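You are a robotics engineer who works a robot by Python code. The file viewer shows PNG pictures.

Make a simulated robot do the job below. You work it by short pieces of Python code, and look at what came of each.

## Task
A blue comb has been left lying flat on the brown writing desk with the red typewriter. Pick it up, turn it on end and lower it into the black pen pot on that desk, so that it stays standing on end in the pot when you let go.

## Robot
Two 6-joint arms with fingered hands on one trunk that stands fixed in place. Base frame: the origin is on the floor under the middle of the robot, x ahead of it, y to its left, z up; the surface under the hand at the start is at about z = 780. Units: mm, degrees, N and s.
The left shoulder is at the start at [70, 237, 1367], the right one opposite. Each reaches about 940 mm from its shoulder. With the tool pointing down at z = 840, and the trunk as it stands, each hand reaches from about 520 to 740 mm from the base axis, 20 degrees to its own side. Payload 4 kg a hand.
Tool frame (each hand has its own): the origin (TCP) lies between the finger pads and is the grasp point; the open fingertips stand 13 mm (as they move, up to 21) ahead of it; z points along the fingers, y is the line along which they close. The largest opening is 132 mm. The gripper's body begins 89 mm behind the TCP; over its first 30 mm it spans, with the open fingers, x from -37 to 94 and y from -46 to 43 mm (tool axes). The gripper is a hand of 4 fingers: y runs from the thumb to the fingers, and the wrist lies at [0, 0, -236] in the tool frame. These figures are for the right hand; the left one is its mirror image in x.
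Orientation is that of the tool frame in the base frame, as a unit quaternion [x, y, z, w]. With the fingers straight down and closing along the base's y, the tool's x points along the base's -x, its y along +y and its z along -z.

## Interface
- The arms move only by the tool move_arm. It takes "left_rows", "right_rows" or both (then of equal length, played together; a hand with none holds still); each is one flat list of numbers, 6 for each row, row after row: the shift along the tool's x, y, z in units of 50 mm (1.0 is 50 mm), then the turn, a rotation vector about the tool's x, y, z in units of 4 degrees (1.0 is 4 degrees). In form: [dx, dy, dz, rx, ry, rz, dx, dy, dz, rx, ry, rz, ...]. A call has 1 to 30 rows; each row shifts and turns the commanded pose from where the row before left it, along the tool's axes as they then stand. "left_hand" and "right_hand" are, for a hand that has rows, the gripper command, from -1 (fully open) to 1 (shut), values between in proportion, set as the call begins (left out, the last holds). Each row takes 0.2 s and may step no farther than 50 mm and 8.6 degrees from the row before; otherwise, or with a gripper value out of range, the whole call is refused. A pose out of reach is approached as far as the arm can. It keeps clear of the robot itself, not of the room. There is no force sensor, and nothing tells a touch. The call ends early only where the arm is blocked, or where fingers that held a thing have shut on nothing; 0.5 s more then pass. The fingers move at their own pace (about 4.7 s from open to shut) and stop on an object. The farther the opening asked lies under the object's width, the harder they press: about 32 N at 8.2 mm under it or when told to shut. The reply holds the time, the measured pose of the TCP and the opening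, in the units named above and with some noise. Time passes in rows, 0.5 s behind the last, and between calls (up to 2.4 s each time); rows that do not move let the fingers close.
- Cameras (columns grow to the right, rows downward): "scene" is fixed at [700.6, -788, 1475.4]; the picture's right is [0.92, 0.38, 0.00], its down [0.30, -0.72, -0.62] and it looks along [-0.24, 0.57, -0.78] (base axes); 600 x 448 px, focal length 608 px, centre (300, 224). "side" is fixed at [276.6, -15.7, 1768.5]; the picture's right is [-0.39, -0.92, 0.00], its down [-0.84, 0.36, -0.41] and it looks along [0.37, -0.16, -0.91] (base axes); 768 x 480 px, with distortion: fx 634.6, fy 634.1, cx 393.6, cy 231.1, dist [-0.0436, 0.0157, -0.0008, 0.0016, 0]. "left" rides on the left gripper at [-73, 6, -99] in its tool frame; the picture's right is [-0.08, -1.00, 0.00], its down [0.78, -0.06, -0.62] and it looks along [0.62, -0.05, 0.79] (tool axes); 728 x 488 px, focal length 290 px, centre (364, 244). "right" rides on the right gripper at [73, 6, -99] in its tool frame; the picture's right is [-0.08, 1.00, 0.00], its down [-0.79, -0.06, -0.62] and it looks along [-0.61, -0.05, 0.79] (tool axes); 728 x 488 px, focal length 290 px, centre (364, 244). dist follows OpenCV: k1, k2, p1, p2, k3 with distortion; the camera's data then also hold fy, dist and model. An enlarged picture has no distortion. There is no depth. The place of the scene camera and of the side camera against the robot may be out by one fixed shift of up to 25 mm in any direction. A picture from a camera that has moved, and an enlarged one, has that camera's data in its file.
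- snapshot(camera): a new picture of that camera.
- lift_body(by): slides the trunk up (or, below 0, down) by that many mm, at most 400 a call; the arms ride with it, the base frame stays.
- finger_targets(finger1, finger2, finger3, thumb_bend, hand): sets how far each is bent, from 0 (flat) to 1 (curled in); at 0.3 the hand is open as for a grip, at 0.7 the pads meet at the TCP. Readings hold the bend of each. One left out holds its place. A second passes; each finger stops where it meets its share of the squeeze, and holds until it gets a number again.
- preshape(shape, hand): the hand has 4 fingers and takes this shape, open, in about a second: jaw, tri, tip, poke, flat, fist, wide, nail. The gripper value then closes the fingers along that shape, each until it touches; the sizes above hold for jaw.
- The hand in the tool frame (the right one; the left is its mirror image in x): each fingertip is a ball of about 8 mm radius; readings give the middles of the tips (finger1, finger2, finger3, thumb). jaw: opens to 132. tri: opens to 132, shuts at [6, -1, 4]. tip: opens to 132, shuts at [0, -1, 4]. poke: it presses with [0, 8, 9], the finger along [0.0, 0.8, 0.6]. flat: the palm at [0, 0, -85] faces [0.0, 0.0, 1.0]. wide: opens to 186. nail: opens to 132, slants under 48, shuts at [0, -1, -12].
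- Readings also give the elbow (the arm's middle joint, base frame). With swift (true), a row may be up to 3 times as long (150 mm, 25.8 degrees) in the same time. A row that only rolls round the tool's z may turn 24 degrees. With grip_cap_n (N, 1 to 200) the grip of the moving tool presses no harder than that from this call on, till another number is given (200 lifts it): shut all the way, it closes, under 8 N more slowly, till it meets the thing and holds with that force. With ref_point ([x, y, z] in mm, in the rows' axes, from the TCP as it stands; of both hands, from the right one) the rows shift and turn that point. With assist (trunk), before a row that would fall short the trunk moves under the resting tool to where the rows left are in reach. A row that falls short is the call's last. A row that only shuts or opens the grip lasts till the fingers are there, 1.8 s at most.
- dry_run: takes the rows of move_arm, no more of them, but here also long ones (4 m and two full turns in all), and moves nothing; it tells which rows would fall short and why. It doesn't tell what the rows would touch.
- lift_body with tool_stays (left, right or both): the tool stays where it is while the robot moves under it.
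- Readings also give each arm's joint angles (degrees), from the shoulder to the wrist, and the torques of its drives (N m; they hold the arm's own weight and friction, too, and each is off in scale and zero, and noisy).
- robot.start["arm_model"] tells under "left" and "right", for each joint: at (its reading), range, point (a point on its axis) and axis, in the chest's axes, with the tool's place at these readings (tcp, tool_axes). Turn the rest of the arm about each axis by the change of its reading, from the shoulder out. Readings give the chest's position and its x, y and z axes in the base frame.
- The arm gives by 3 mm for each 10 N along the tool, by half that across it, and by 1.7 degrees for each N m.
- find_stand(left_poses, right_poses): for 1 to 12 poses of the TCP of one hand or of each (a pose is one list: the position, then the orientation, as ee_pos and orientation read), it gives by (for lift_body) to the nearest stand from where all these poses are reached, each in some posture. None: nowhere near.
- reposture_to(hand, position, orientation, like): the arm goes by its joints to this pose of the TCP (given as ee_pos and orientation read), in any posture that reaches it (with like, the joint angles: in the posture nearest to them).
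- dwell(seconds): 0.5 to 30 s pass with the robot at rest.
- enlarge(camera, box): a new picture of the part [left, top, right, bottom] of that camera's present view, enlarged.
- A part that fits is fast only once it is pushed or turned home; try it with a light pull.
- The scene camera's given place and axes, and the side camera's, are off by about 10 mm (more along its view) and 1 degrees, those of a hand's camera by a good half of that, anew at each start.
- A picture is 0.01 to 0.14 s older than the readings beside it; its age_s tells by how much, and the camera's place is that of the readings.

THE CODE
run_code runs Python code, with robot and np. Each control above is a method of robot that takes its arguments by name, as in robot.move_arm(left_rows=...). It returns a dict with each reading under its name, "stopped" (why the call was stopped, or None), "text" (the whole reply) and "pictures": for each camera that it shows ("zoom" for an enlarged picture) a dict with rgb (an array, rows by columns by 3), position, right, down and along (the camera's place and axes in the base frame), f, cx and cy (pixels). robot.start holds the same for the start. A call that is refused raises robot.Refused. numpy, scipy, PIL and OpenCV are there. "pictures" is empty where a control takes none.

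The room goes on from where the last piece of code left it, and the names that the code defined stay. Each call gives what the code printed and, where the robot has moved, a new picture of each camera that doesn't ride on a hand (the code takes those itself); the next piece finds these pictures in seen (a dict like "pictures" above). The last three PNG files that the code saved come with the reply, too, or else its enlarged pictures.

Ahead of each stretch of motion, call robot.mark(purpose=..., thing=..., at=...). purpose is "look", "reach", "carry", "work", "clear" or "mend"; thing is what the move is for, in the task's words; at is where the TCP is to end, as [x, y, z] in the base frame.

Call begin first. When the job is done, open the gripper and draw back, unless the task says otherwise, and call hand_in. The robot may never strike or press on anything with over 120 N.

Request:
begin()

```text
The code runs in /workdir/runs/start0.
time: 0.0
left_ee_pos: [700.0, 236.5, 984.1]
left_orientation: [0.0, 1.0, 0.0, 0.0]
left_finger_gap: 131.8
left_shape: jaw
left_bend: [0.3, 0.3, 0.3, 0.3]
left_fingertips: [[-23.2, 74.2, 5.1], [-0.6, 75.1, 5.4], [23.5, 73.4, 5.0], [-0.2, -76.2, 4.1]]
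left_joint angles: [49.2, 0.0, 0.0, 56.8, 0.0, -106.0, 90.0]
left_joint torques: [16.95, 0.34, 0.16, 7.51, -0.19, -0.01, 0.2]
left_elbow: [360.0, 236.2, 1157.3]
right_ee_pos: [396.7, -511.7, 961.8]
right_orientation: [0.0, 1.0, 0.0, 0.0]
right_finger_gap: 131.8
right_shape: jaw
right_bend: [0.3, 0.3, 0.3, 0.3]
right_fingertips: [[22.2, 74.1, 5.5], [0.7, 73.8, 4.8], [-23.4, 73.9, 5.3], [0.2, -75.6, 3.9]]
right_joint angles: [-21.2, 81.9, 0.0, 108.8, 75.3, -72.5, -70.5]
right_joint torques: [5.1, 18.15, 0.57, 1.55, 0.1, -0.25, -0.14]
right_elbow: [80.7, -593.5, 1307.8]
trunk travel left (down, up): [-850.0, 90.0]
chest position: [0.2, -0.2, 1366.7]
chest axes: [[1.0, 0.0002, -0.0003], [-0.0002, 1.0, 0.0001], [0.0003, -0.0001, 1.0]]
at 0 s; pictures: scene, side
```

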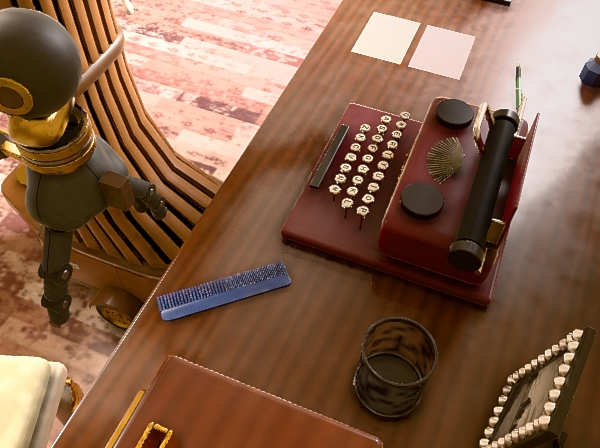

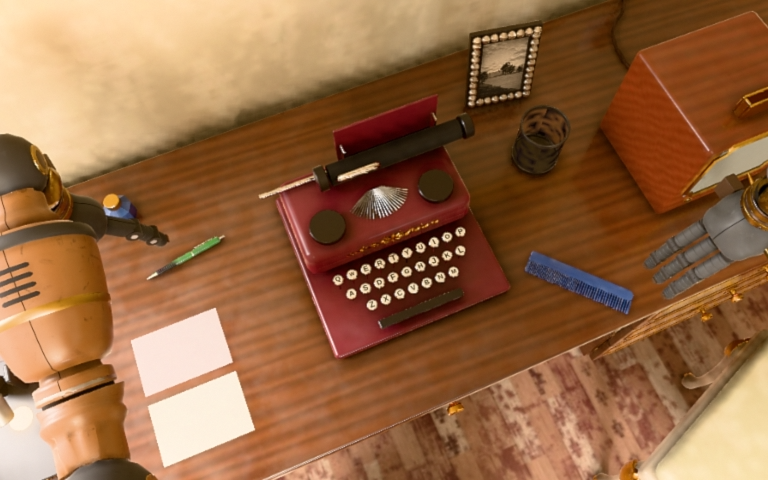

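```python
from PIL import Image
import cv2
print(robot.start.keys())
print(robot.start['arm_model'])
for k,p in robot.start['pictures'].items():
    print(k,{a:b for a,b in p.items() if a!='rgb'})
def save(p,n):
    Image.fromarray(p['rgb']).save(n)
z1=robot.enlarge(camera='scene',box=[140,230,310,350])['pictures']['zoom']; save(z1,'z1.png')
z2=robot.enlarge(camera='side',box=[505,230,665,335])['pictures']['zoom']; save(z2,'z2.png')
r=robot.snapshot(camera='right'); pr=r['pictures']['right']; save(pr,'r.png')
for p in (z1,z2,pr): print(p['rgb'].shape,{a:b for a,b in p.items() if a!='rgb'})
```

```text
dict_keys(['stopped', 'text', 'time', 'left_ee_pos', 'left_orientation', 'left_finger_gap', 'left_shape', 'left_bend', 'left_fingertips', 'left_joint angles', 'left_joint torques', 'left_elbow', 'right_ee_pos', 'right_orientation', 'right_finger_gap', 'right_shape', 'right_bend', 'right_fingertips', 'right_joint angles', 'right_joint torques', 'right_elbow', 'trunk travel left (down, up)', 'chest position', 'chest axes', 'pictures', 'arm_model'])
{'left': {'at': [49.21, 0.0, 0.0, 56.8, -0.01, -106.01, 89.99], 'range': [[-66.0, 170.0], [-23.0, 147.0], [0.0, 0.0], [2.0, 144.0], [-164.0, 164.0], [-115.0, 115.0], [-172.0, 172.0]], 'point': [[69.6, 163.9, 0.3], [69.6, 236.8, 0.3], [151.0, 236.8, -70.0], [361.4, 236.8, -210.1], [475.1, 236.8, -210.0], [698.4, 236.8, -145.9], [698.4, 236.8, -200.9]], 'axis': [[0.0, -1.0, 0.0001], [0.6531, 0.0001, 0.7573], [0.0, 0.0, 0.0], [0.0, -1.0, 0.0001], [-0.9611, 0.0, -0.2761], [0.0, -1.0, -0.0001], [-0.0003, -0.0001, 1.0]], 'slides': [False, False, False, False, False, False, False], 'tcp': [698.4, 236.8, -382.2], 'tool_axes': [[-1.0, 0.0001, -0.0003], [0.0001, 1.0, 0.0001], [0.0003, 0.0001, -1.0]]}, 'right': {'at': [-21.23, 81.87, 0.0, 108.83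, 75.34, -72.53, -70.46], 'range': [[-66.0, 170.0], [-23.0, 147.0], [0.0, 0.0], [2.0, 144.0], [-164.0, 164.0], [-115.0, 115.0], [-172.0, 172.0]], 'point': [[69.6, -163.7, 0.3], [69.6, -236.6, 0.3], [64.1, -343.1, -13.9], [80.4, -591.4, -58.2], [186.5, -585.8, -98.6], [395.3, -511.6, -168.3], [395.3, -511.6, -223.3]], 'axis': [[0.0, -1.0, 0.0001], [-0.9322, 0.0, 0.3619], [0.0, 0.0, 0.0], [0.3582, -0.1413, 0.9229], [0.8989, 0.3195, -0.3], [0.3349, -0.9423, -0.0001], [0.0001, 0.0001, -1.0]], 'slides': [False, False, False, False, False, False, False], 'tcp': [395.4, -511.6, -404.6], 'tool_axes': [[-1.0, -0.0004, -0.0001], [-0.0004, 1.0, 0.0001], [0.0001, 0.0001, -1.0]]}}
scene {'position': array([ 700.6, -788. , 1475.4]), 'right': array([0.9235, 0.3836, 0.    ]), 'down': array([ 0.3005, -0.7233, -0.6217]), 'along': array([-0.2385,  0.5741, -0.7833]), 'f': 607.9, 'cx': 300.0, 'cy': 224.0, 'age_s': 0.057}
right {'position': array([ 323.1, -505.9, 1061.3]), 'right': array([7.780e-02, 9.969e-01, 7.000e-04]), 'down': array([ 0.7859, -0.0617,  0.6152]), 'along': array([ 0.6133, -0.0473, -0.7884]), 'f': 289.8, 'cx': 364.0, 'cy': 244.0, 'age_s': 0.043}
left {'position': array([ 772.7,  242.2, 1083. ]), 'right': array([ 7.75e-02, -9.97e-01,  3.00e-04]), 'down': array([-0.7844, -0.0608,  0.6174]), 'along': array([-0.6155, -0.048 , -0.7866]), 'f': 289.8, 'cx': 364.0, 'cy': 244.0, 'age_s': 0.051}
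side {'position': array([ 276.6,  -15.7, 1768.5]), 'right': array([-0.3916, -0.9201,  0.    ]), 'down': array([-0.8409,  0.3579, -0.4059]), 'along': array([ 0.3735, -0.1589, -0.9139]), 'f': 634.6, 'cx': 393.6, 'cy': 231.1, 'fy': 634.1, 'dist': array([-0.0436,  0.0157, -0.0008,  0.0016,  0.    ]), 'model': 'radial', 'age_s': 0.093}
(448, 600, 3) {'position': array([ 700.6, -788. , 1475.4]), 'right': array([0.9235, 0.3836, 0.    ]), 'down': array([ 0.3005, -0.7233, -0.6217]), 'along': array([-0.2385,  0.5741, -0.7833]), 'f': 2145.6, 'cx': 564.7, 'cy': -8.9, 'age_s': 0.057}
(480, 768, 3) {'position': array([ 276.6,  -15.7, 1768.5]), 'right': array([-0.3916, -0.9201,  0.    ]), 'down': array([-0.8409,  0.3579, -0.4059]), 'along': array([ 0.3735, -0.1589, -0.9139]), 'f': 2873.6, 'cx': -486.8, 'cy': 4.9, 'age_s': 0.093}
(488, 728, 3) {'position': array([ 323.1, -505.9, 1061.3]), 'right': array([7.780e-02, 9.969e-01, 7.000e-04]), 'down': array([ 0.7859, -0.0617,  0.6152]), 'along': array([ 0.6133, -0.0473, -0.7884]), 'f': 289.8, 'cx': 364.0, 'cy': 244.0, 'age_s': 0.043}
at 0 s; pictures: z1.png, z2.png, r.png
```

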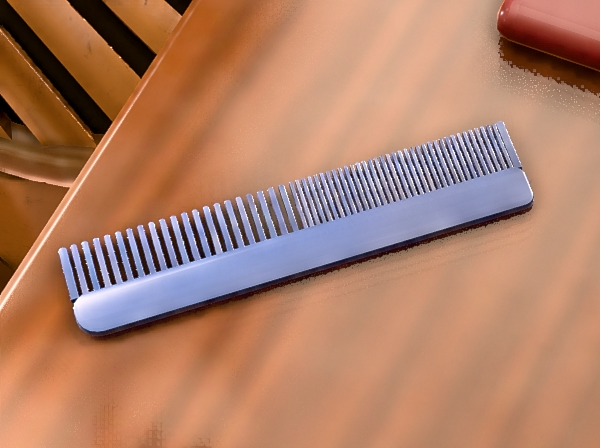

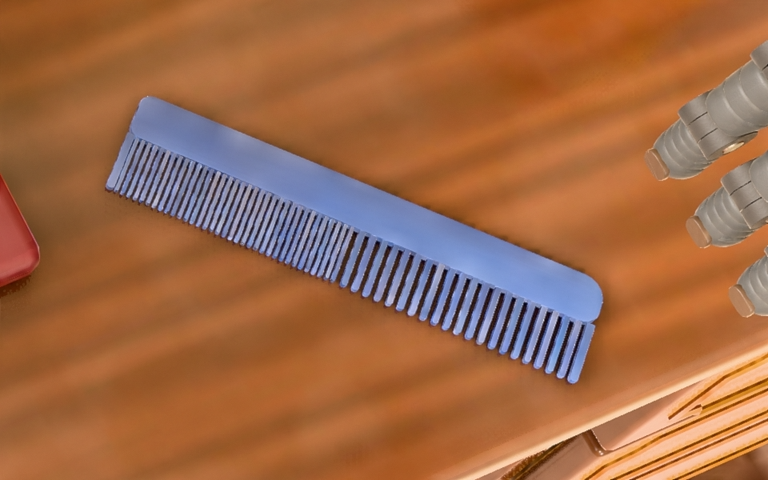

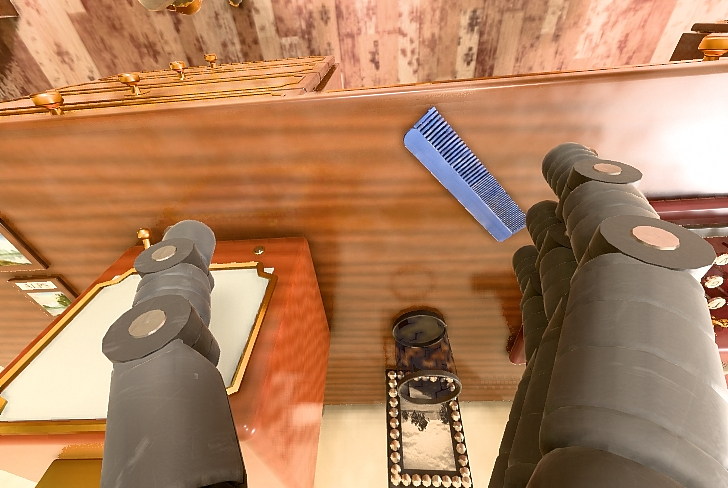

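```python
z3=robot.enlarge(camera='scene',box=[330,305,480,425])['pictures']['zoom']; save(z3,'z3.png')
z4=robot.enlarge(camera='side',box=[480,95,608,185])['pictures']['zoom']; save(z4,'z4.png')
z5=robot.enlarge(camera='right',box=[370,95,570,250])['pictures']['zoom']; save(z5,'z5.png')
for p in (z3,z4,z5): print(p['rgb'].shape,{a:b for a,b in p.items() if a!='rgb'})
```

```text
(448, 600, 3) {'position': array([ 700.6, -788. , 1475.4]), 'right': array([0.9235, 0.3836, 0.    ]), 'down': array([ 0.3005, -0.7233, -0.6217]), 'along': array([-0.2385,  0.5741, -0.7833]), 'f': 2269.6, 'cx': -92.0, 'cy': -302.4, 'age_s': 0.057}
(480, 768, 3) {'position': array([ 276.6,  -15.7, 1768.5]), 'right': array([-0.3916, -0.9201,  0.    ]), 'down': array([-0.8409,  0.3579, -0.4059]), 'along': array([ 0.3735, -0.1589, -0.9139]), 'f': 3357.9, 'cx': -414.5, 'cy': 724.0, 'age_s': 0.093}
(488, 728, 3) {'position': array([ 323.1, -505.9, 1061.3]), 'right': array([7.780e-02, 9.969e-01, 7.000e-04]), 'down': array([ 0.7859, -0.0617,  0.6152]), 'along': array([ 0.6133, -0.0473, -0.7884]), 'f': 912.3, 'cx': 30.3, 'cy': 469.1, 'age_s': 0.043}
at 0 s; pictures: z3.png, z4.png, z5.png
```

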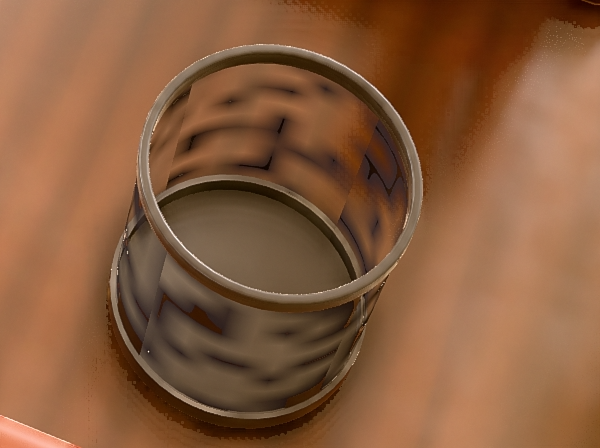

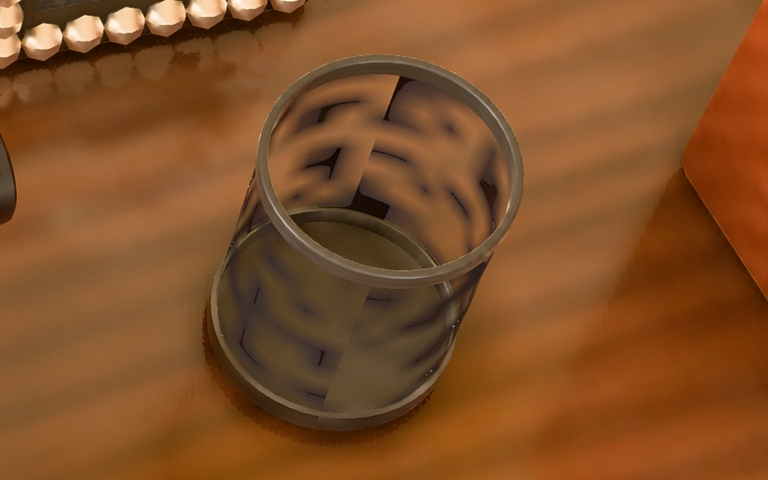

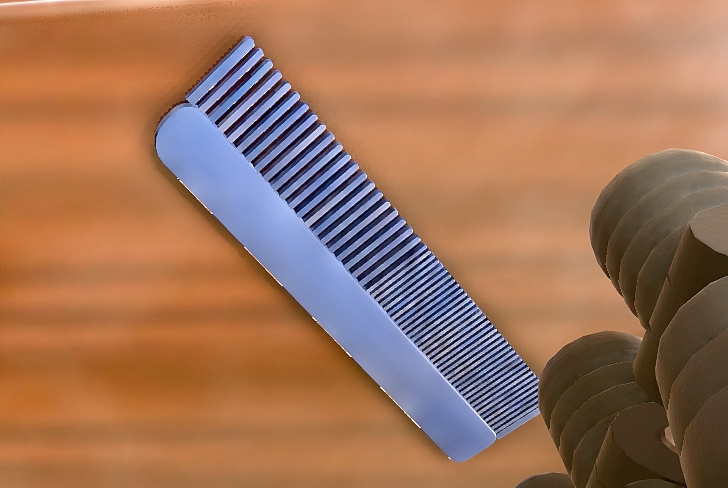

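```python
def ray(p,u,v):
    if 'dist' in p and p.get('dist') is not None:
        K=np.array([[p['f'],0,p['cx']],[0,p['fy'],p['cy']],[0,0,1]])
        x,y=cv2.undistortPoints(np.array([[[u,v]]],float),K,np.array(p['dist']))[0,0]
    else:
        x=(u-p['cx'])/p['f'];y=(v-p['cy'])/p['f']
    d=p['right']*x+p['down']*y+p['along']
    return np.array(p['position']),d/np.linalg.norm(d)
def onz(p,u,v,z):
    o,d=ray(p,u,v); return o+d*(z-o[2])/d[2]
def tri(*obs):
    A=np.zeros((3,3));b=np.zeros(3);rs=[]
    for p,u,v in obs:
        o,d=ray(p,u,v);M=np.eye(3)-np.outer(d,d);A+=M;b+=M@o;rs.append((o,M))
    X=np.linalg.solve(A,b)
    return X.round(1),[round(float(np.linalg.norm(M@(X-o))),1) for o,M in rs]
def proj(p,X):
    d=np.array(X,float)-p['position']
    x=d@p['right']/(d@p['along']);y=d@p['down']/(d@p['along'])
    if p.get('dist') is not None:
        k1,k2,p1,p2,k3=p['dist'];r2=x*x+y*y;s=1+k1*r2+k2*r2*r2
        x,y=x*s+2*p1*x*y+p2*(r2+2*x*x),y*s+p1*(r2+2*y*y)+2*p2*x*y
        return np.array([p['cx']+p['f']*x,p['cy']+p['fy']*y])
    return np.array([p['cx']+p['f']*x,p['cy']+p['f']*y])
np.set_printoptions(suppress=True,precision=1)
pts={'tooth coarse tip':[(z1,61,250),(z2,573,382),(z5,247,38)],
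'notch coarse':[(z1,73,299),(z2,594,323),(z5,189,103)],
'notch fine':[(z1,521,167),(z2,130,133),(z5,496,438)],
'spine fine corner':[(z1,533,199),(z2,146,97),(z5,456,462)],
'spine coarse corner':[(z1,80,327),(z2,600,286),(z5,157,146)],
'tooth fine tip':[(z1,503,122),(z2,107,187)],
'middle':[(z1,301,229),(z2,354,230),(z5,366,289)]}
for k,o in pts.items():
    print(k,tri(*o),tri(*o[:2]),[onz(*a,784) for a in o])
z6=robot.enlarge(camera='right',box=[350,300,510,415])['pictures']['zoom']; save(z6,'z6.png')
```

```text
tooth coarse tip (array([ 384.1, -466. ,  810. ]), [16.6, 10.6, 10.8]) (array([ 384.8, -472.6,  805.7]), [12.4, 12.4]) [array([ 363.1, -468.4,  784. ]), array([ 397.5, -475.1,  784. ]), array([ 390. , -449.7,  784. ])]
notch coarse (array([ 399.1, -481.9,  811.3]), [17.0, 10.5, 12.4]) (array([ 400.1, -489.5,  807.7]), [12.3, 12.3]) [array([ 378.1, -485. ,  784. ]), array([ 413.3, -493.5,  784. ]), array([ 406.5, -465.5,  784. ])]
notch fine (array([ 522.5, -368.9,  807.3]), [14.8, 13.8, 8.8]) (array([ 525.1, -373.8,  805.4]), [13.4, 13.4]) [array([ 507.8, -367.8,  784. ]), array([ 542.8, -375.3,  784. ]), array([ 537.7, -347. ,  784. ])]
spine fine corner (array([ 532.4, -380.4,  807.2]), [14.7, 13.9, 9.0]) (array([ 535. , -385.5,  805.9]), [13.4, 13.4]) [array([ 517.8, -379.5,  784. ]), array([ 553.1, -387.5,  784. ]), array([ 548.2, -359.6,  784. ])]
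spine coarse corner (array([ 409. , -490.7,  812.6]), [18.2, 11.3, 12.7]) (array([ 409.9, -498.5,  809.3]), [13.3, 13.3]) [array([ 386.5, -494.2,  784. ]), array([ 424.4, -502.9,  784. ]), array([ 418.4, -474.8,  784. ])]
tooth fine tip (array([ 510.4, -356.9,  804.3]), [13.4, 13.4]) (array([ 510.4, -356.9,  804.3]), [13.4, 13.4]) [array([ 492.9, -351.1,  784. ]), array([ 527.3, -357.6,  784. ])]
middle (array([ 459.8, -424.3,  809.1]), [16.3, 12.8, 10.2]) (array([ 461.8, -430.3,  805.7]), [13.4, 13.4]) [array([ 442.1, -425.6,  784. ]), array([ 477.6, -432.2,  784. ]), array([ 471.5, -404.8,  784. ])]
at 0 s; pictures: z6.png
```

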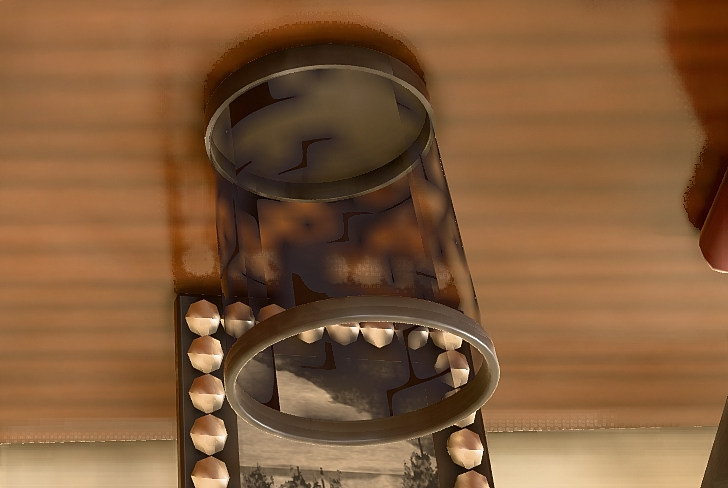

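```python
z7=robot.enlarge(camera='scene',box=[10,170,200,340])['pictures']['zoom']; save(z7,'z7.png')
z8=robot.enlarge(camera='side',box=[90,185,250,290])['pictures']['zoom']; save(z8,'z8.png')
pl=robot.start['pictures']['left']; save(pl,'l.png')
from scipy.spatial.transform import Rotation as Rot
S=robot.start
for h in ('right','left'):
    R=Rot.from_quat(S[h+'_orientation']).as_matrix()
    for t in S[h+'_fingertips']:
        X=np.array(S[h+'_ee_pos'])+R@np.array(t)
        print(h,X,'z7',proj(z7,X),'z2',proj(z2,X),'z8',proj(z8,X),'hand',proj(pr if h=='right' else pl,X))
```

```text
right [ 374.5 -437.6  956.3] z7 [400.9  75.2] z2 [701.7 332.2] z8 [2587.2  536.3] hand [551.9 169.9]
right [ 396.  -437.9  957. ] z7 [444.1  89.3] z2 [663.9 267.2] z8 [2549.6  471.5] hand [535.9 218.1]
right [ 420.1 -437.8  956.5] z7 [494.4 106.7] z2 [619.6 197.6] z8 [2505.4  402.2] hand [521.2 259.8]
right [ 396.5 -587.3  957.9] z7 [240.  372.4] z2 [1083.7   82.4] z8 [2967.9  287.3] hand [196.2 242. ]
left [723.2 310.7 979. ] z7 [1489.3 -614.8] z2 [-2119.3   217. ] z8 [-224.6  421.5] hand [172.1 165.4]
left [700.6 311.6 978.7] z7 [1452.9 -621.6] z2 [-2107.9   286.6] z8 [-213.2  490.9] hand [187.9 215.6]
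left [676.5 309.9 979.1] z7 [1414.2 -628.1] z2 [-2087.3   358.1] z8 [-192.7  562.2] hand [206.2 259.1]
left [700.2 160.3 980. ] z7 [1414.9 -507.1] z2 [-1593.9    95.5] z8 [299.1 300.4] hand [534.  240.1]
at 0 s; pictures: z7.png, z8.png, l.png
```

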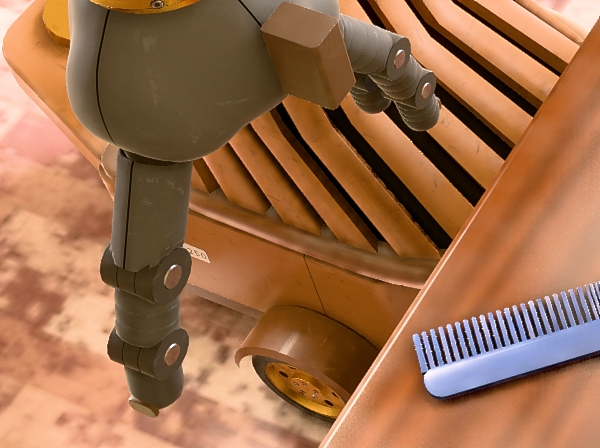

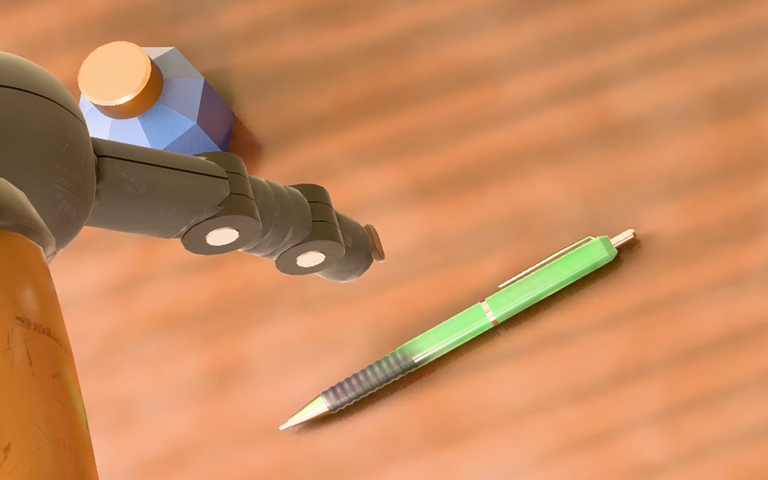

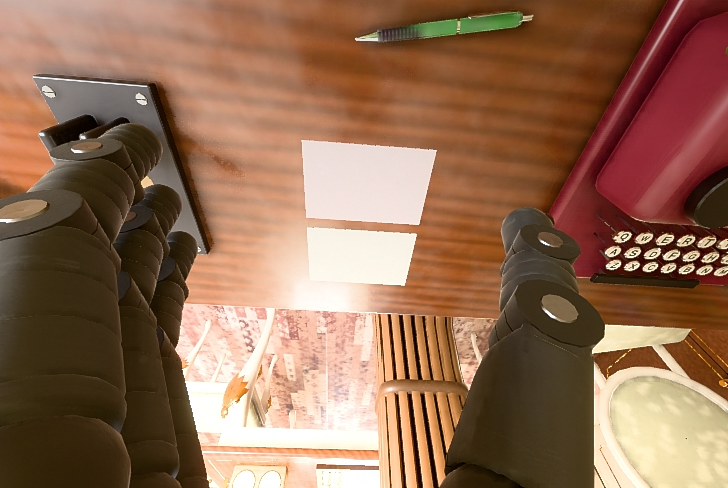

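```python
z9=robot.enlarge(camera='right',box=[480,125,690,295])['pictures']['zoom']
z10=robot.enlarge(camera='right',box=[130,195,260,285])['pictures']['zoom']
def draw_ball(img,p,X,r=8,col=(0,255,0)):
    o=np.array(p['position']);d=X-o;D=np.linalg.norm(d);d/=D
    a=np.cross(d,[0.3,0.5,0.8]);a/=np.linalg.norm(a);b=np.cross(d,a)
    P=[proj(p,X+r*(np.cos(t)*a+np.sin(t)*b)) for t in np.linspace(0,2*np.pi,40)]
    cv2.polylines(img,[np.round(P).astype(np.int32)],True,col,1)
R=Rot.from_quat(S['right_orientation']).as_matrix()
for p,n in((z9,'z9.png'),(z10,'z10.png')):
    img=p['rgb'].copy()
    for t in [[23,74,5],[0,74,5],[-23,74,5],[0,-76,4]]:
        draw_ball(img,p,np.array(S['right_ee_pos'])+R@np.array(t))
    Image.fromarray(img).save(n)
z11=robot.enlarge(camera='scene',box=[340,0,490,100])['pictures']['zoom']; save(z11,'z11.png')
```

```text
at 0 s; pictures: z9.png, z10.png, z11.png
```

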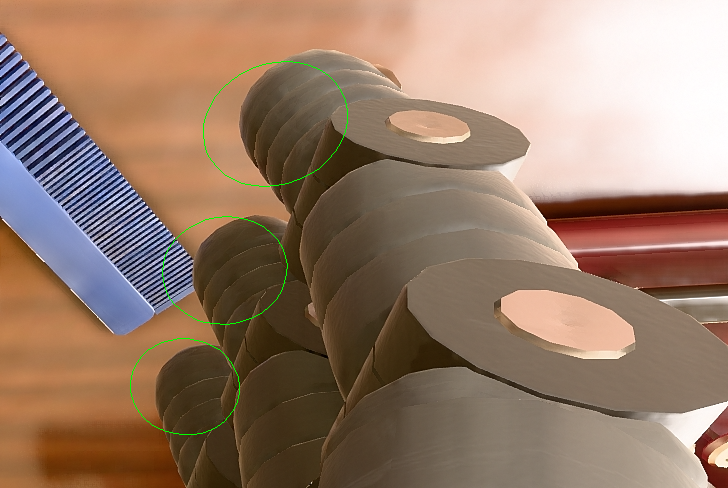

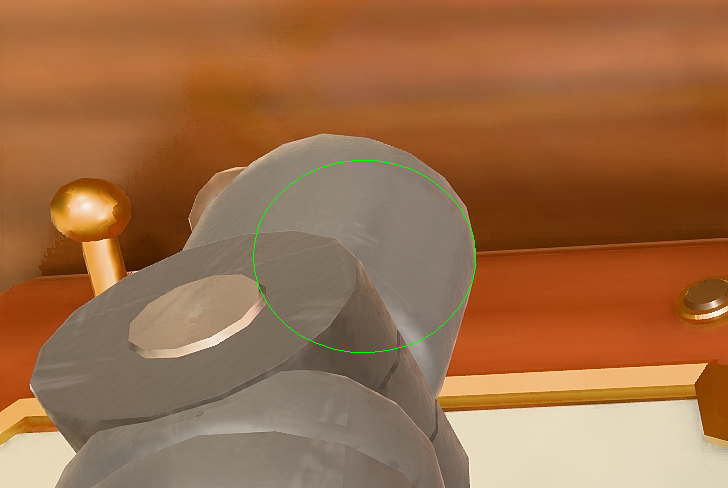

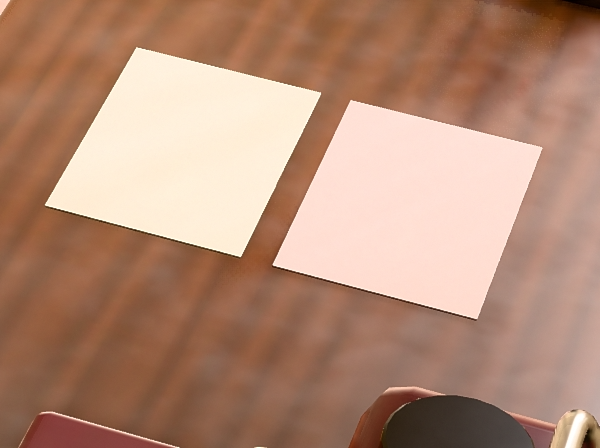

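```python
from scipy.optimize import least_squares
sc=S['pictures']['scene'];sd=S['pictures']['side']
for p in (z1,z3,z7,z11,sc): p['cam']='scene'
for p in (z2,z4,z8,sd): p['cam']='side'
for p in (z5,z6,z9,z10,pr): p['cam']='right'
pl['cam']='left'
CAMS=['scene','side','right','left']
def corr(p,c):
    # c: 6 numbers in the camera's own axes
    M=np.stack([p['right'],p['down'],p['along']],1)
    M2=M@Rot.from_rotvec(np.radians(c[3:])).as_matrix()
    q=dict(p);q['position']=np.array(p['position'])+M@c[:3];q['right'],q['down'],q['along']=M2.T
    return q
def W(h,t): return np.array(S[h+'_ee_pos'])+Rot.from_quat(S[h+'_orientation']).as_matrix()@np.array(t,float)
known=[(z7,372,93,W('right',[23,74,5]),2),(z7,420,110,W('right',[-23,74,5]),2),(z7,157,385,W('right',[0,-76,4]),2),
(z2,757,293,W('right',[23,74,5]),2),(z2,716,224,W('right',[0,74,5]),2),(z2,673,157,W('right',[-23,74,5]),2),(z8,347,255,W('left',[0,-76,4]),2),
(z9,315,114,W('right',[23,74,5]),.8),(z9,258,271,W('right',[0,74,5]),.8),(z9,212,395,W('right',[-23,74,5]),.8),(z10,340,252,W('right',[0,-76,4]),.8),
(pl,137,149,W('left',[-23,74,5]),1.5),(pl,157,205,W('left',[0,74,5]),1.5),(pl,177,249,W('left',[23,74,5]),1.5),(pl,527,231,W('left',[0,-76,4]),1.5)]
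comb=[pts[k] for k in pts]
paper=[[(z11,137,47),(sd,164.5,467),(pl,309,281)],[(z11,321,93),(sd,148,405.5),(pl,306.5,227)],[(z11,241,256),(sd,237,371),(pl,417,233)],[(z11,45,205),(sd,255,430),(pl,405,285.5)],
[(z11,351,100),(sd,146,397),(pl,306,217)],[(z11,543,147),(sd,131,340),(pl,301.5,140)],[(z11,477,318),(sd,216,308),(pl,437,150)],[(z11,273,265),(sd,233,362),(pl,419.5,225)]]
# outer outline of the pot's rim (top edge) and base ring top
rim=[(z3,270,44),(z3,200,59),(z3,155,102),(z3,137,160),(z3,350,68),(z3,405,125),(z3,423,190),
(z4,385,55),(z4,310,72),(z4,268,116),(z4,257,160),(z4,460,77),(z4,510,128),(z4,523,180),
(z6,224,380),(z6,250,418),(z6,355,446),(z6,450,424),(z6,499,372)]
base=[(z3,110,280),(z3,137,358),(z3,240,419),(z3,320,393),(z4,211,300),(z4,245,378),(z4,330,417),(z4,410,394),(z6,205,140),(z6,320,66),(z6,436,125),(z6,320,201),(z6,245,88),(z6,400,180)]
def perp(p,u,v,X):
    o,d=ray(p,u,v);e=X-o;return e-d*(e@d)
def unpack(x):
    return {k:x[6*i:6*i+6] for i,k in enumerate(CAMS)},x[24],x[25:39].reshape(-1,2),x[39:55].reshape(-1,2),x[55:59]
extra=[]  # further (picture,u,v,comb index)
def res(x):
    C,zt,cp,pp,pot=unpack(x);r=[];cache={}
    def cc(p):
        if id(p) not in cache: cache[id(p)]=corr(p,C[p['cam']])
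        return cache[id(p)]
    for k in CAMS:
        s=(16,0.8) if k in('scene','side') else (4,0.5)
        r+=list(C[k][:3]/s[0])+list(C[k][3:]/s[1])
    r.append((zt-780)/8)
    for p,u,v,X,s in known: r+=list(perp(cc(p),u,v,X)/s)
    for i,o in enumerate(comb):
        for p,u,v in o: r+=list(perp(cc(p),u,v,np.r_[cp[i],zt+4.5])/(2 if i in(3,4) else 0.7))
    for p,u,v,i in extra: r+=list(perp(cc(p),u,v,np.r_[cp[i],zt+4.5])/(2 if i in(3,4) else 0.6))
    for i,o in enumerate(paper):
        for p,u,v in o: r+=list(perp(cc(p),u,v,np.r_[pp[i],zt+1])/1.2)
    for p,u,v in rim: r.append((np.linalg.norm(onz(cc(p),u,v,zt+pot[3])[:2]-pot[:2])-pot[2])/1.2)
    for p,u,v in base: r.append((np.linalg.norm(onz(cc(p),u,v,zt+9)[:2]-pot[:2])-pot[2])/2)
    return np.array(r)
x0=np.r_[np.zeros(24),780,np.ravel([onz(*o[1],784)[:2] for o in comb]),np.ravel([onz(*o[1],781)[:2] for o in paper]),720,-460,41,95]
sol=least_squares(res,x0);C,zt,cp,pp,pot=unpack(sol.x)
sdv=np.sqrt(np.diag(np.linalg.inv(sol.jac.T@sol.jac)))
print(2*sol.cost,len(sol.fun));print(C);print('table',zt,sdv[24]);print(dict(zip(pts,cp)),sdv[25:27]);print('pot',pot,sdv[55:59])
```

```text
130.25949443525974 235
{'scene': array([ 10.3, -12.2,   4.7,  -0.7,   1.3,  -0.2]), 'side': array([-11.7,  -0.5,   3.1,  -0.9,  -0.1,  -0. ]), 'right': array([-0.9,  0.5,  5.1,  0.4, -0.3, -0.3]), 'left': array([ 7.1,  3.1,  8.1, -0.7, -0.1,  0.3])}
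table 780.4194401864504 1.3281661810585876
{'tooth coarse tip': array([ 390.2, -453.5]), 'notch coarse': array([ 405.6, -470.1]), 'notch fine': array([ 533.9, -353.7]), 'spine fine corner': array([ 543.9, -365.6]), 'spine coarse corner': array([ 415.9, -479.4]), 'tooth fine tip': array([ 519.1, -336.5]), 'middle': array([ 469.1, -410.4])} [0.8 0.8]
pot [ 707.  -453.5   41.    96.5] [1.3 1.1 0.3 0.8]
at 0 s; pictures: none, as the robot has not moved
```

```python
def K(p): return corr(p,C[p['cam']])
a=cp[2]-cp[1];L=np.linalg.norm(a);a/=L;n=np.array([-a[1],a[0]]);print('len',L,'ang',np.degrees(np.arctan2(a[1],a[0])))
def loc(X): d=X[:2]-cp[1];return np.array([d@a,d@n])
for p,u,v in [(z5,178,180),(z5,315,320),(z5,420,428),(z5,247,37),(z5,390,205),(z5,530,368),(z2,150,96),(z2,370,184),(z2,585,274),(z2,107,188),(z2,343,287),(z2,573,383)]:
    print(loc(onz(K(p),u,v,zt+4.5)))
# radio
print('radio bottom',onz(K(sd),600,127,zt),onz(K(sd),660,213,zt),onz(K(pr),307,237,zt),onz(K(pr),331,340,zt))
print('radio top',tri((K(sd),639,52),(K(sc),383,441)),tri((K(sd),711,150),(K(sc),169,355)))
print('typewriter knob',tri((K(sd),470,125),(K(sc),464,260)))
print('typewriter base',onz(K(sd),510,289,zt+15),onz(K(sc),490,303,zt+15))
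print('frame',onz(K(sd),466,111,zt),onz(K(sd),530,98,zt),tri((K(sd),470,33),(K(sc),588,326)))
# top-down view
def ortho(p,z,x0=340,x1=900,y0=-700,y1=-200,s=1.5):
    xs=np.arange(x1,x0,-1/s);ys=np.arange(y1,y0,-1/s)
    X,Y=np.meshgrid(xs,ys,indexing='ij');P=np.stack([X,Y,np.full_like(X,z)],-1)
    uv=proj(p,P);return cv2.remap(p['rgb'],uv[0].astype(np.float32),uv[1].astype(np.float32),cv2.INTER_LINEAR)
Image.fromarray(ortho(K(sd),zt)).save('o.png')
zz=robot.enlarge(camera='scene',box=[150,280,210,330])['pictures']['zoom']; save(zz,'zz.png');print(zz['f'])
```

```text
len 173.228083101534 ang 42.24967000685921
[ 15.7 -16.8]
[ 84.9 -16.7]
[148.6 -16.7]
[-0.8 22.6]
[68.9 22.8]
[154.   23.3]
[171.6 -16.3]
[ 87.9 -17.4]
[  7.7 -16.9]
[173.6  23.8]
[84.4 23.8]
[ 0.  23.6]
radio bottom [ 712.7 -593.5  780.4] [ 522.1 -601.1  780.4] [ 523.7 -592.1  780.4] [ 730.9 -593.9  780.4]
radio top (array([ 716.2, -593.9,  987.2]), [0.2, 0.2]) (array([ 524.5, -594.5,  992.3]), [1.9, 1.9])
typewriter knob (array([ 743.3, -330.2,  904.3]), [0.6, 0.6])
typewriter base [ 498.3 -296.9  795.4] [ 797.5 -300.1  795.4]
frame [ 838.9 -383.4  780.4] [ 818.4 -505.3  780.4] (array([ 875.5, -391.1,  946.1]), [2.7, 2.7])
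5447.0
at 0 s; pictures: o.png, zz.png
```

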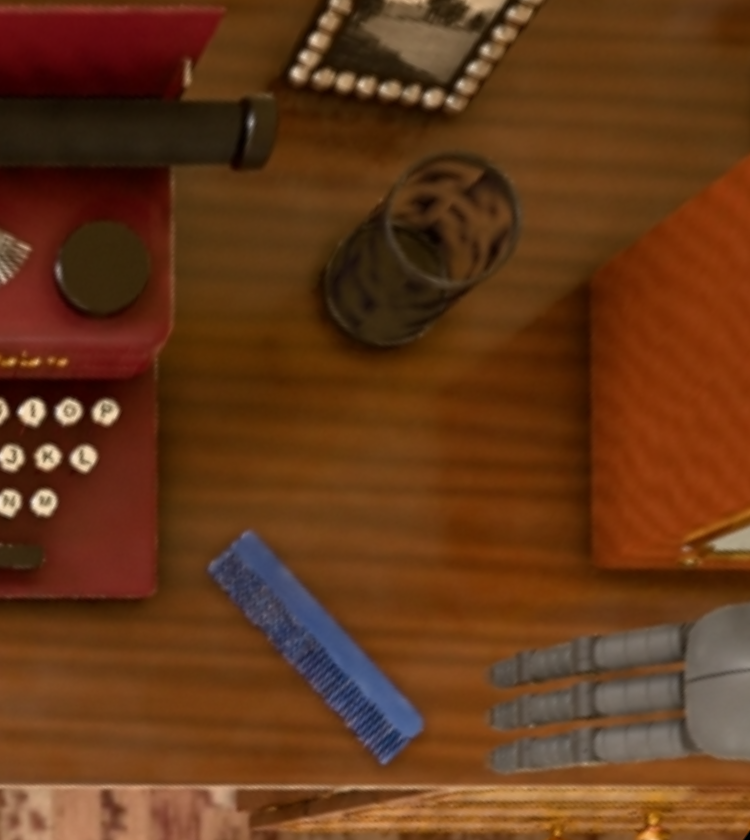

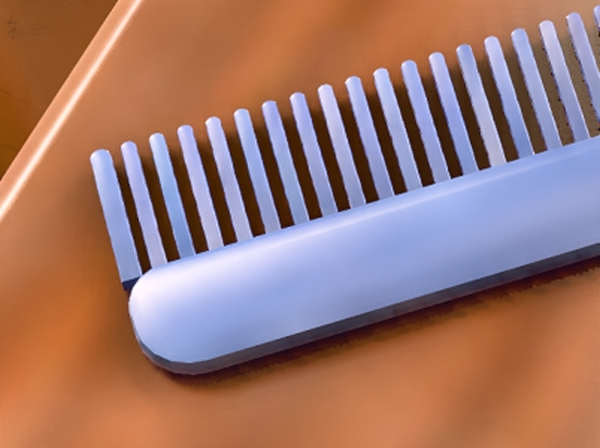

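```python
k1=robot.enlarge(camera='scene',box=[425,205,545,295])['pictures']['zoom'];k1['cam']='scene'; save(k1,'k1.png')
k2=robot.enlarge(camera='side',box=[400,85,512,155])['pictures']['zoom'];k2['cam']='side'; save(k2,'k2.png')
```

```text
at 0 s; pictures: k1.png, k2.png
```

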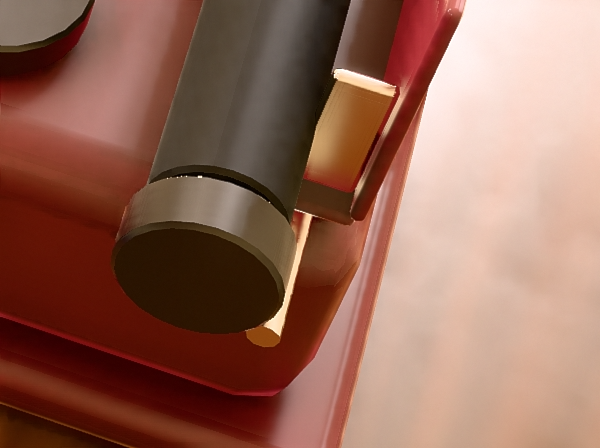

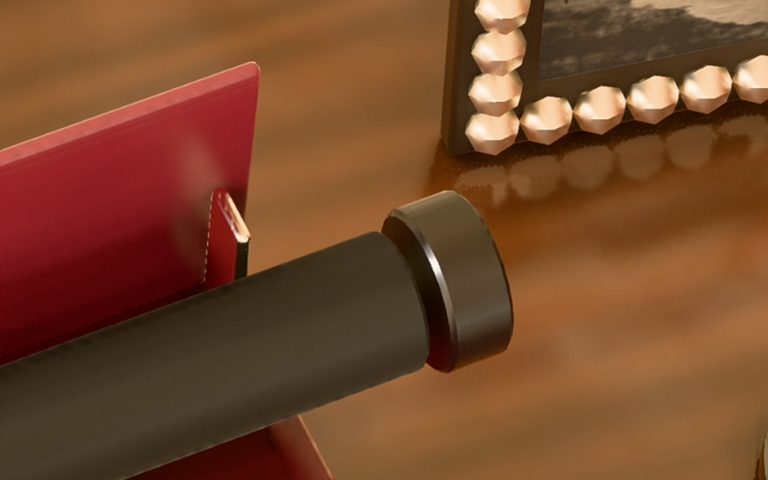

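```python
print(tri((K(k1),199,280),(K(k2),482,270)))
from scipy.spatial.transform import Slerp
R0=Rot.from_quat([0,1,0,0])
def ori(yaw,pitch=0,roll=0):
    return Rot.from_euler('z',yaw,degrees=True)*Rot.from_euler('x',roll,degrees=True)*Rot.from_euler('y',-pitch,degrees=True)*R0
def rows_of(poses,start):
    p,R=start;out=[]
    for q,Q in poses:
        out+=list(R.inv().apply(np.array(q)-p)/50)+list(np.degrees((R.inv()*Q).as_rotvec())/4)
        p,R=np.array(q,float),Q
    return [float(v) for v in out]
cmd=(np.array(S['right_ee_pos']),R0)
G=np.r_[cp[1]+130*a+3.3*n,795];print(G)
for yaw,pitch in [(0,78),(10,78),(-10,78),(0,90),(10,85)]:
    ps=[(G+[0,0,50],ori(42.2)),(G,ori(42.2)),(G+[0,0,80],ori(42.2)),([600,-420,1000],ori(25,40)),([720,-453,1035],ori(yaw,pitch)),([720,-453,912],ori(yaw,pitch))]
    d=robot.dry_run(right_rows=rows_of(ps,cmd));print(yaw,pitch,d['text'])
print(d.keys())
```

```text
(array([ 744.4, -331.4,  904. ]), [0.7, 0.7])
[ 499.6 -380.3  795. ]
0 78 every row is in reach
right fingertips at the last pose, as now bent (base frame): [[719.0, -379.0, 889.0], [724.0, -379.0, 911.0], [729.0, -379.0, 934.0], [723.0, -528.0, 911.0]]
10 78 right hand would fall short: row 6 (row 6: joint 6 at its end (1 is at the shoulder); short by 22.0 mm and 1.0 degrees; another posture of the arm reaches the last pose; with assist the robot looks for a place from which the rows are in reach)
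right fingertips at the last pose, as now bent (base frame): [[706.0, -380.0, 889.0], [711.0, -379.0, 911.0], [716.0, -378.0, 934.0], [736.0, -526.0, 911.0]]
-10 78 every row is in reach
right fingertips at the last pose, as now bent (base frame): [[732.0, -380.0, 889.0], [736.0, -381.0, 911.0], [741.0, -382.0, 934.0], [710.0, -527.0, 911.0]]
0 90 right hand would fall short: row 5, 6 (row 5: the arm can't take that pose from this posture; short by 5.0 mm and 2.0 degrees; another posture of the arm reaches the last pose; with assist the robot looks for a place from which the rows are in reach)
right fingertips at the last pose, as now bent (base frame): [[724.0, -379.0, 889.0], [724.0, -379.0, 912.0], [724.0, -379.0, 935.0], [723.0, -528.0, 912.0]]
10 85 right hand would fall short: row 6 (row 6: joint 6 at its end (1 is at the shoulder); short by 93.0 mm and 1.0 degrees; another posture of the arm reaches the last pose; with assist the robot looks for a place from which the rows are in reach)
right fingertips at the last pose, as now bent (base frame): [[709.0, -379.0, 889.0], [711.0, -379.0, 912.0], [713.0, -379.0, 935.0], [736.0, -526.0, 912.0]]
dict_keys(['stopped', 'text', 'right hand would fall short', 'right fingertips at the last pose, as now bent (base frame)', 'pictures'])
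at 0 s; pictures: scene, side
```

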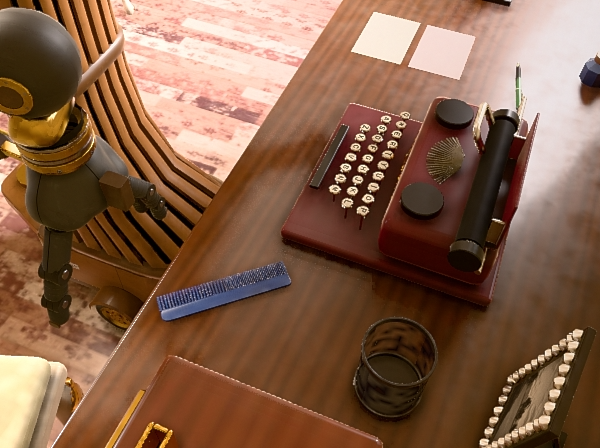

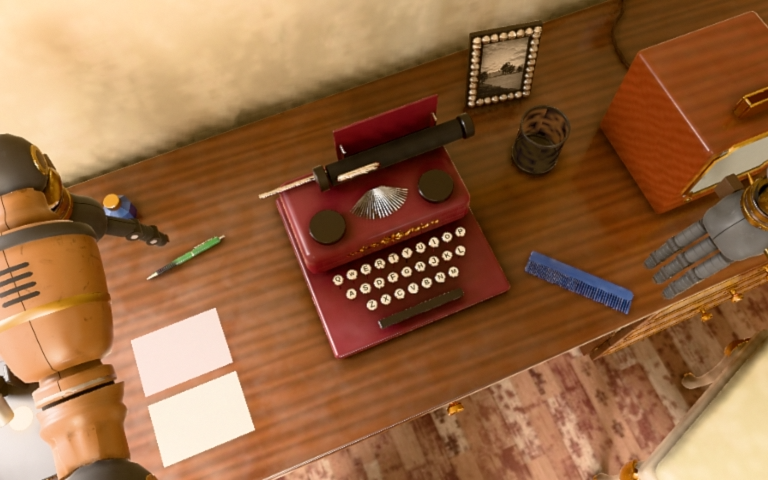

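```python
AM=S['arm_model']['right'];at=np.array(AM['at']);ax=np.array(AM['axis']);pt=np.array(AM['point']);rng=np.array(AM['range'])
chest=np.array(S['chest position'])
def fk(q,dz=0):
    Rm=np.eye(3);t=chest+[0,0,dz];P=[]
    for i in range(7):
        P.append(Rm@pt[i]+t)
        if i==2: continue
        Ri=Rot.from_rotvec(ax[i]/np.linalg.norm(ax[i])*np.radians(q[i]-at[i])).as_matrix()
        t=t+Rm@(pt[i]-Ri@pt[i]);Rm=Rm@Ri
    return Rm@np.array(AM['tcp'])+t,Rot.from_matrix(Rm@np.array(AM['tool_axes']).T),P
idx=[0,1,3,4,5,6]
def ik(p,R,q0,dz=0):
    def f(x):
        q=np.zeros(7);q[idx]=x;pp_,RR,_=fk(q,dz)
        return np.r_[pp_-p,300*(RR*R.inv()).as_rotvec()]
    s=least_squares(f,np.array(q0)[idx],method='lm');q=np.zeros(7);q[idx]=s.x;return q,np.linalg.norm(s.fun)
def trace(keys,q0,dz=0,N=5,show=True):
    q=np.array(q0);out=[]
    for A,B in zip(keys[:-1],keys[1:]):
        for t in np.linspace(0,1,N+1)[1:]:
            k=np.array(A)*(1-t)+np.array(B)*t
            q,e=ik(k[:3],ori(*k[3:]),q,dz);out.append(q)
        if show:
            P=fk(q,dz)[2];print(k,q,round(e,1),'elbow',P[3],'wrist',P[5])
    return np.array(out)
for yaw,pitch in [(0,78),(-10,80),(-20,80),(-30,80)]:
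    trace([[396.7,-511.7,961.8,0,0],[500,-380,850,42,0],[500,-380,795,42,0],[500,-380,880,42,0],[600,-420,1000,20,40],[720,-453,1035,yaw,pitch],[720,-453,912,yaw,pitch],[620,-440,960,yaw,pitch]],at);print()
```

```text
[ 500. -380.  850.   42.    0.] [  10.2   22.1    0.    91.5   22.2 -101.6 -131.4] 0.0 elbow [ 159.4 -371.8 1045.8] wrist [ 499.9 -380.  1086.3]
[ 500. -380.  795.   42.    0.] [   9.7   19.5    0.    83.5   19.3  -93.6 -134.2] 0.0 elbow [ 157.8 -356.7 1039.4] wrist [ 499.9 -380.  1031.3]
[ 500. -380.  880.   42.    0.] [  11.    23.6    0.    95.3   24.1 -105.8 -129.8] 0.0 elbow [ 163.3 -380.2 1050.6] wrist [ 499.9 -380.  1116.3]
[ 600. -420. 1000.   20.   40.] [   4.4   47.5    0.   101.9   56.8  -63.1 -102.1] 0.0 elbow [ 119.6 -501.2 1128.2] wrist [ 457.2 -472.  1181. ]
[ 720. -453. 1035.    0.   78.] [  8.8  32.2   0.   87.3  36.5 -18.5 -94.6] 0.0 elbow [ 147.  -427.7 1072. ] wrist [ 488.8 -453.  1084.1]
[ 720. -453.  912.    0.   78.] [  11.5   24.2    0.    65.6  105.9   -9.8 -173.7] 0.0 elbow [ 165.7 -383.7 1052.9] wrist [ 488.8 -453.   961.1]
[ 620. -440.  960.    0.   78.] [ -9.6  34.1   0.   94.6  11.6  -6.7 -67.4] 0.0 elbow [  51.2 -437.9 1069.3] wrist [ 388.8 -440.  1009.1]

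[ 500. -380.  850.   42.    0.] [  10.2   22.1    0.    91.5   22.2 -101.6 -131.4] 0.0 elbow [ 159.4 -371.8 1045.8] wrist [ 499.9 -380.  1086.3]
[ 500. -380.  795.   42.    0.] [   9.7   19.5    0.    83.5   19.3  -93.6 -134.2] 0.0 elbow [ 157.8 -356.7 1039.4] wrist [ 499.9 -380.  1031.3]
[ 500. -380.  880.   42.    0.] [  11.    23.6    0.    95.3   24.1 -105.8 -129.8] 0.0 elbow [ 163.3 -380.2 1050.6] wrist [ 499.9 -380.  1116.3]
[ 600. -420. 1000.   20.   40.] [   4.4   47.5    0.   101.9   56.8  -63.1 -102.1] 0.0 elbow [ 119.6 -501.2 1128.2] wrist [ 457.2 -472.  1181. ]
[ 720. -453. 1035.  -10.   80.] [  8.6  26.6   0.   89.5  -1.8 -20.7 -61.5] 0.0 elbow [ 148.8 -397.3 1054.9] wrist [ 490.8 -412.6 1076. ]
[ 720. -453.  912.  -10.   80.] [ 10.8  19.9   0.   67.7 -72.5  -2.4   2.8] 0.0 elbow [ 163.9 -358.7 1041.9] wrist [ 490.8 -412.6  952.9]
[ 620. -440.  960.  -10.   80.] [ -9.   27.6   0.   96.4 -34.6 -14.5 -26.7] 0.0 elbow [  51.1 -402.8 1048.4] wrist [ 390.8 -399.6 1001. ]

[ 500. -380.  850.   42.    0.] [  10.2   22.1    0.    91.5   22.2 -101.6 -131.4] 0.0 elbow [ 159.4 -371.8 1045.8] wrist [ 499.9 -380.  1086.3]
[ 500. -380.  795.   42.    0.] [   9.7   19.5    0.    83.5   19.3  -93.6 -134.2] 0.0 elbow [ 157.8 -356.7 1039.4] wrist [ 499.9 -380.  1031.3]
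[ 500. -380.  880.   42.    0.] [  11.    23.6    0.    95.3   24.1 -105.8 -129.8] 0.0 elbow [ 163.3 -380.2 1050.6] wrist [ 499.9 -380.  1116.3]
[ 600. -420. 1000.   20.   40.] [   4.4   47.5    0.   101.9   56.8  -63.1 -102.1] 0.0 elbow [ 119.6 -501.2 1128.2] wrist [ 457.2 -472.  1181. ]
[ 720. -453. 1035.  -20.   80.] [ 10.2  20.6   0.   90.3 -24.3 -28.6 -45.2] 0.0 elbow [ 160.1 -363.  1042.5] wrist [ 501.3 -373.4 1076. ]
[ 720. -453.  912.  -20.   80.] [ 11.8  15.5   0.   68.6 -68.8 -14.2  -3.5] 0.0 elbow [ 170.9 -332.5 1035.2] wrist [ 501.3 -373.4  952.9]
[ 620. -440.  960.  -20.   80.] [ -7.1  21.    0.   97.4 -44.9 -24.6 -22.3] 0.0 elbow [  59.7 -365.1 1031. ] wrist [ 401.3 -360.4 1001. ]

[ 500. -380.  850.   42.    0.] [  10.2   22.1    0.    91.5   22.2 -101.6 -131.4] 0.0 elbow [ 159.4 -371.8 1045.8] wrist [ 499.9 -380.  1086.3]
[ 500. -380.  795.   42.    0.] [   9.7   19.5    0.    83.5   19.3  -93.6 -134.2] 0.0 elbow [ 157.8 -356.7 1039.4] wrist [ 499.9 -380.  1031.3]
[ 500. -380.  880.   42.    0.] [  11.    23.6    0.    95.3   24.1 -105.8 -129.8] 0.0 elbow [ 163.3 -380.2 1050.6] wrist [ 499.9 -380.  1116.3]
[ 600. -420. 1000.   20.   40.] [   4.4   47.5    0.   101.9   56.8  -63.1 -102.1] 0.0 elbow [ 119.6 -501.2 1128.2] wrist [ 457.2 -472.  1181. ]
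[ 720. -453. 1035.  -30.   80.] [ 12.9  14.6   0.   88.8 -40.3 -36.7 -35.7] 0.0 elbow [ 177.9 -327.  1035.9] wrist [ 518.5 -336.6 1076. ]
[ 720. -453.  912.  -30.   80.] [ 14.2  11.    0.   66.9 -73.7 -25.3  -1.3] 0.0 elbow [ 186.6 -305.5 1033.7] wrist [ 518.5 -336.6  952.9]
[ 620. -440.  960.  -30.   80.] [ -4.1  14.3   0.   96.5 -54.  -33.7 -19.4] 0.0 elbow [  75.9 -325.5 1018.4] wrist [ 418.5 -323.6 1001. ]
at 0 s; pictures: none, as the robot has not moved
```

```python
from scipy.interpolate import PchipInterpolator,CubicSpline
def path(keys,N,ts=None,ease=True):
    keys=np.array(keys,float)
    ts=np.linspace(0,1,len(keys)) if ts is None else np.array(ts)
    f=PchipInterpolator(ts,keys)
    u=np.linspace(0,1,N+1)[1:]
    if ease: u=u*u*(3-2*u)
    return f(u)
def poses(ks): return [(k[:3],ori(*k[3:])) for k in ks]
def brief(r):
    print({k:r[k] for k in r if k in('stopped','time') or k.startswith('right_')})
def go(ks,**kw):
    global cmd,cur,last
    ps=poses(ks)
    last=robot.move_arm(right_rows=rows_of(ps,cmd),**kw)
    cmd=(np.array(ps[-1][0]),ps[-1][1]);cur=np.array(ks[-1]);brief(last);return last
cur=np.array([396.0,-511.7,962.0,0,0]);cmd=(cur[:3].copy(),R0)
robot.mark(purpose='reach',thing='blue comb',at=[499.6,-380.3,790])
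r=robot.preshape(shape='nail',hand='right');brief(r)
go(path([cur,[499.6,-380.3,845,42.3,0]],15),right_hand=1-2*48/132)
h1=robot.snapshot(camera='right')['pictures']['right'];h1['cam']='right';save(h1,'h1.png')
s1=robot.enlarge(camera='scene',box=[160,170,340,320])['pictures']['zoom'];s1['cam']='scene';save(s1,'s1.png')
```

```text
{'stopped': None, 'time': 0.9, 'right_ee_pos': [396.7, -511.7, 961.7], 'right_orientation': [0.0, 1.0, 0.0, 0.0], 'right_finger_gap': 131.9, 'right_shape': 'nail', 'right_bend': [0.04, 0.3, 0.04, 0.25], 'right_fingertips': [[23.1, 100.4, -9.6], [0.7, 73.8, 4.8], [-23.4, 100.3, -10.5], [-0.1, -76.1, 4.4]], 'right_joint angles': [-21.2, 81.9, 0.0, 108.8, 75.3, -72.5, -70.5], 'right_joint torques': [4.96, 17.71, -0.06, 1.14, 0.1, -0.28, -0.05], 'right_elbow': [80.7, -593.5, 1307.8]}
{'stopped': None, 'time': 4.2, 'right_ee_pos': [499.8, -381.2, 843.4], 'right_orientation': [-0.359, 0.933, 0.0, -0.001], 'right_finger_gap': 48.5, 'right_shape': 'nail', 'right_bend': [0.01, 0.59, 0.01, 0.42], 'right_fingertips': [[23.0, 102.2, -11.6], [0.5, 31.3, -10.6], [-23.1, 102.5, -12.5], [0.3, -33.3, -12.5]], 'right_joint angles': [10.0, 22.1, 0.0, 91.0, 22.1, -101.0, -131.8], 'right_joint torques': [7.58, 9.07, 0.33, 9.72, 0.05, -0.21, -0.06], 'right_elbow': [158.8, -371.1, 1046.0]}
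at 4 s; pictures: scene, side, h1.png, s1.png
```

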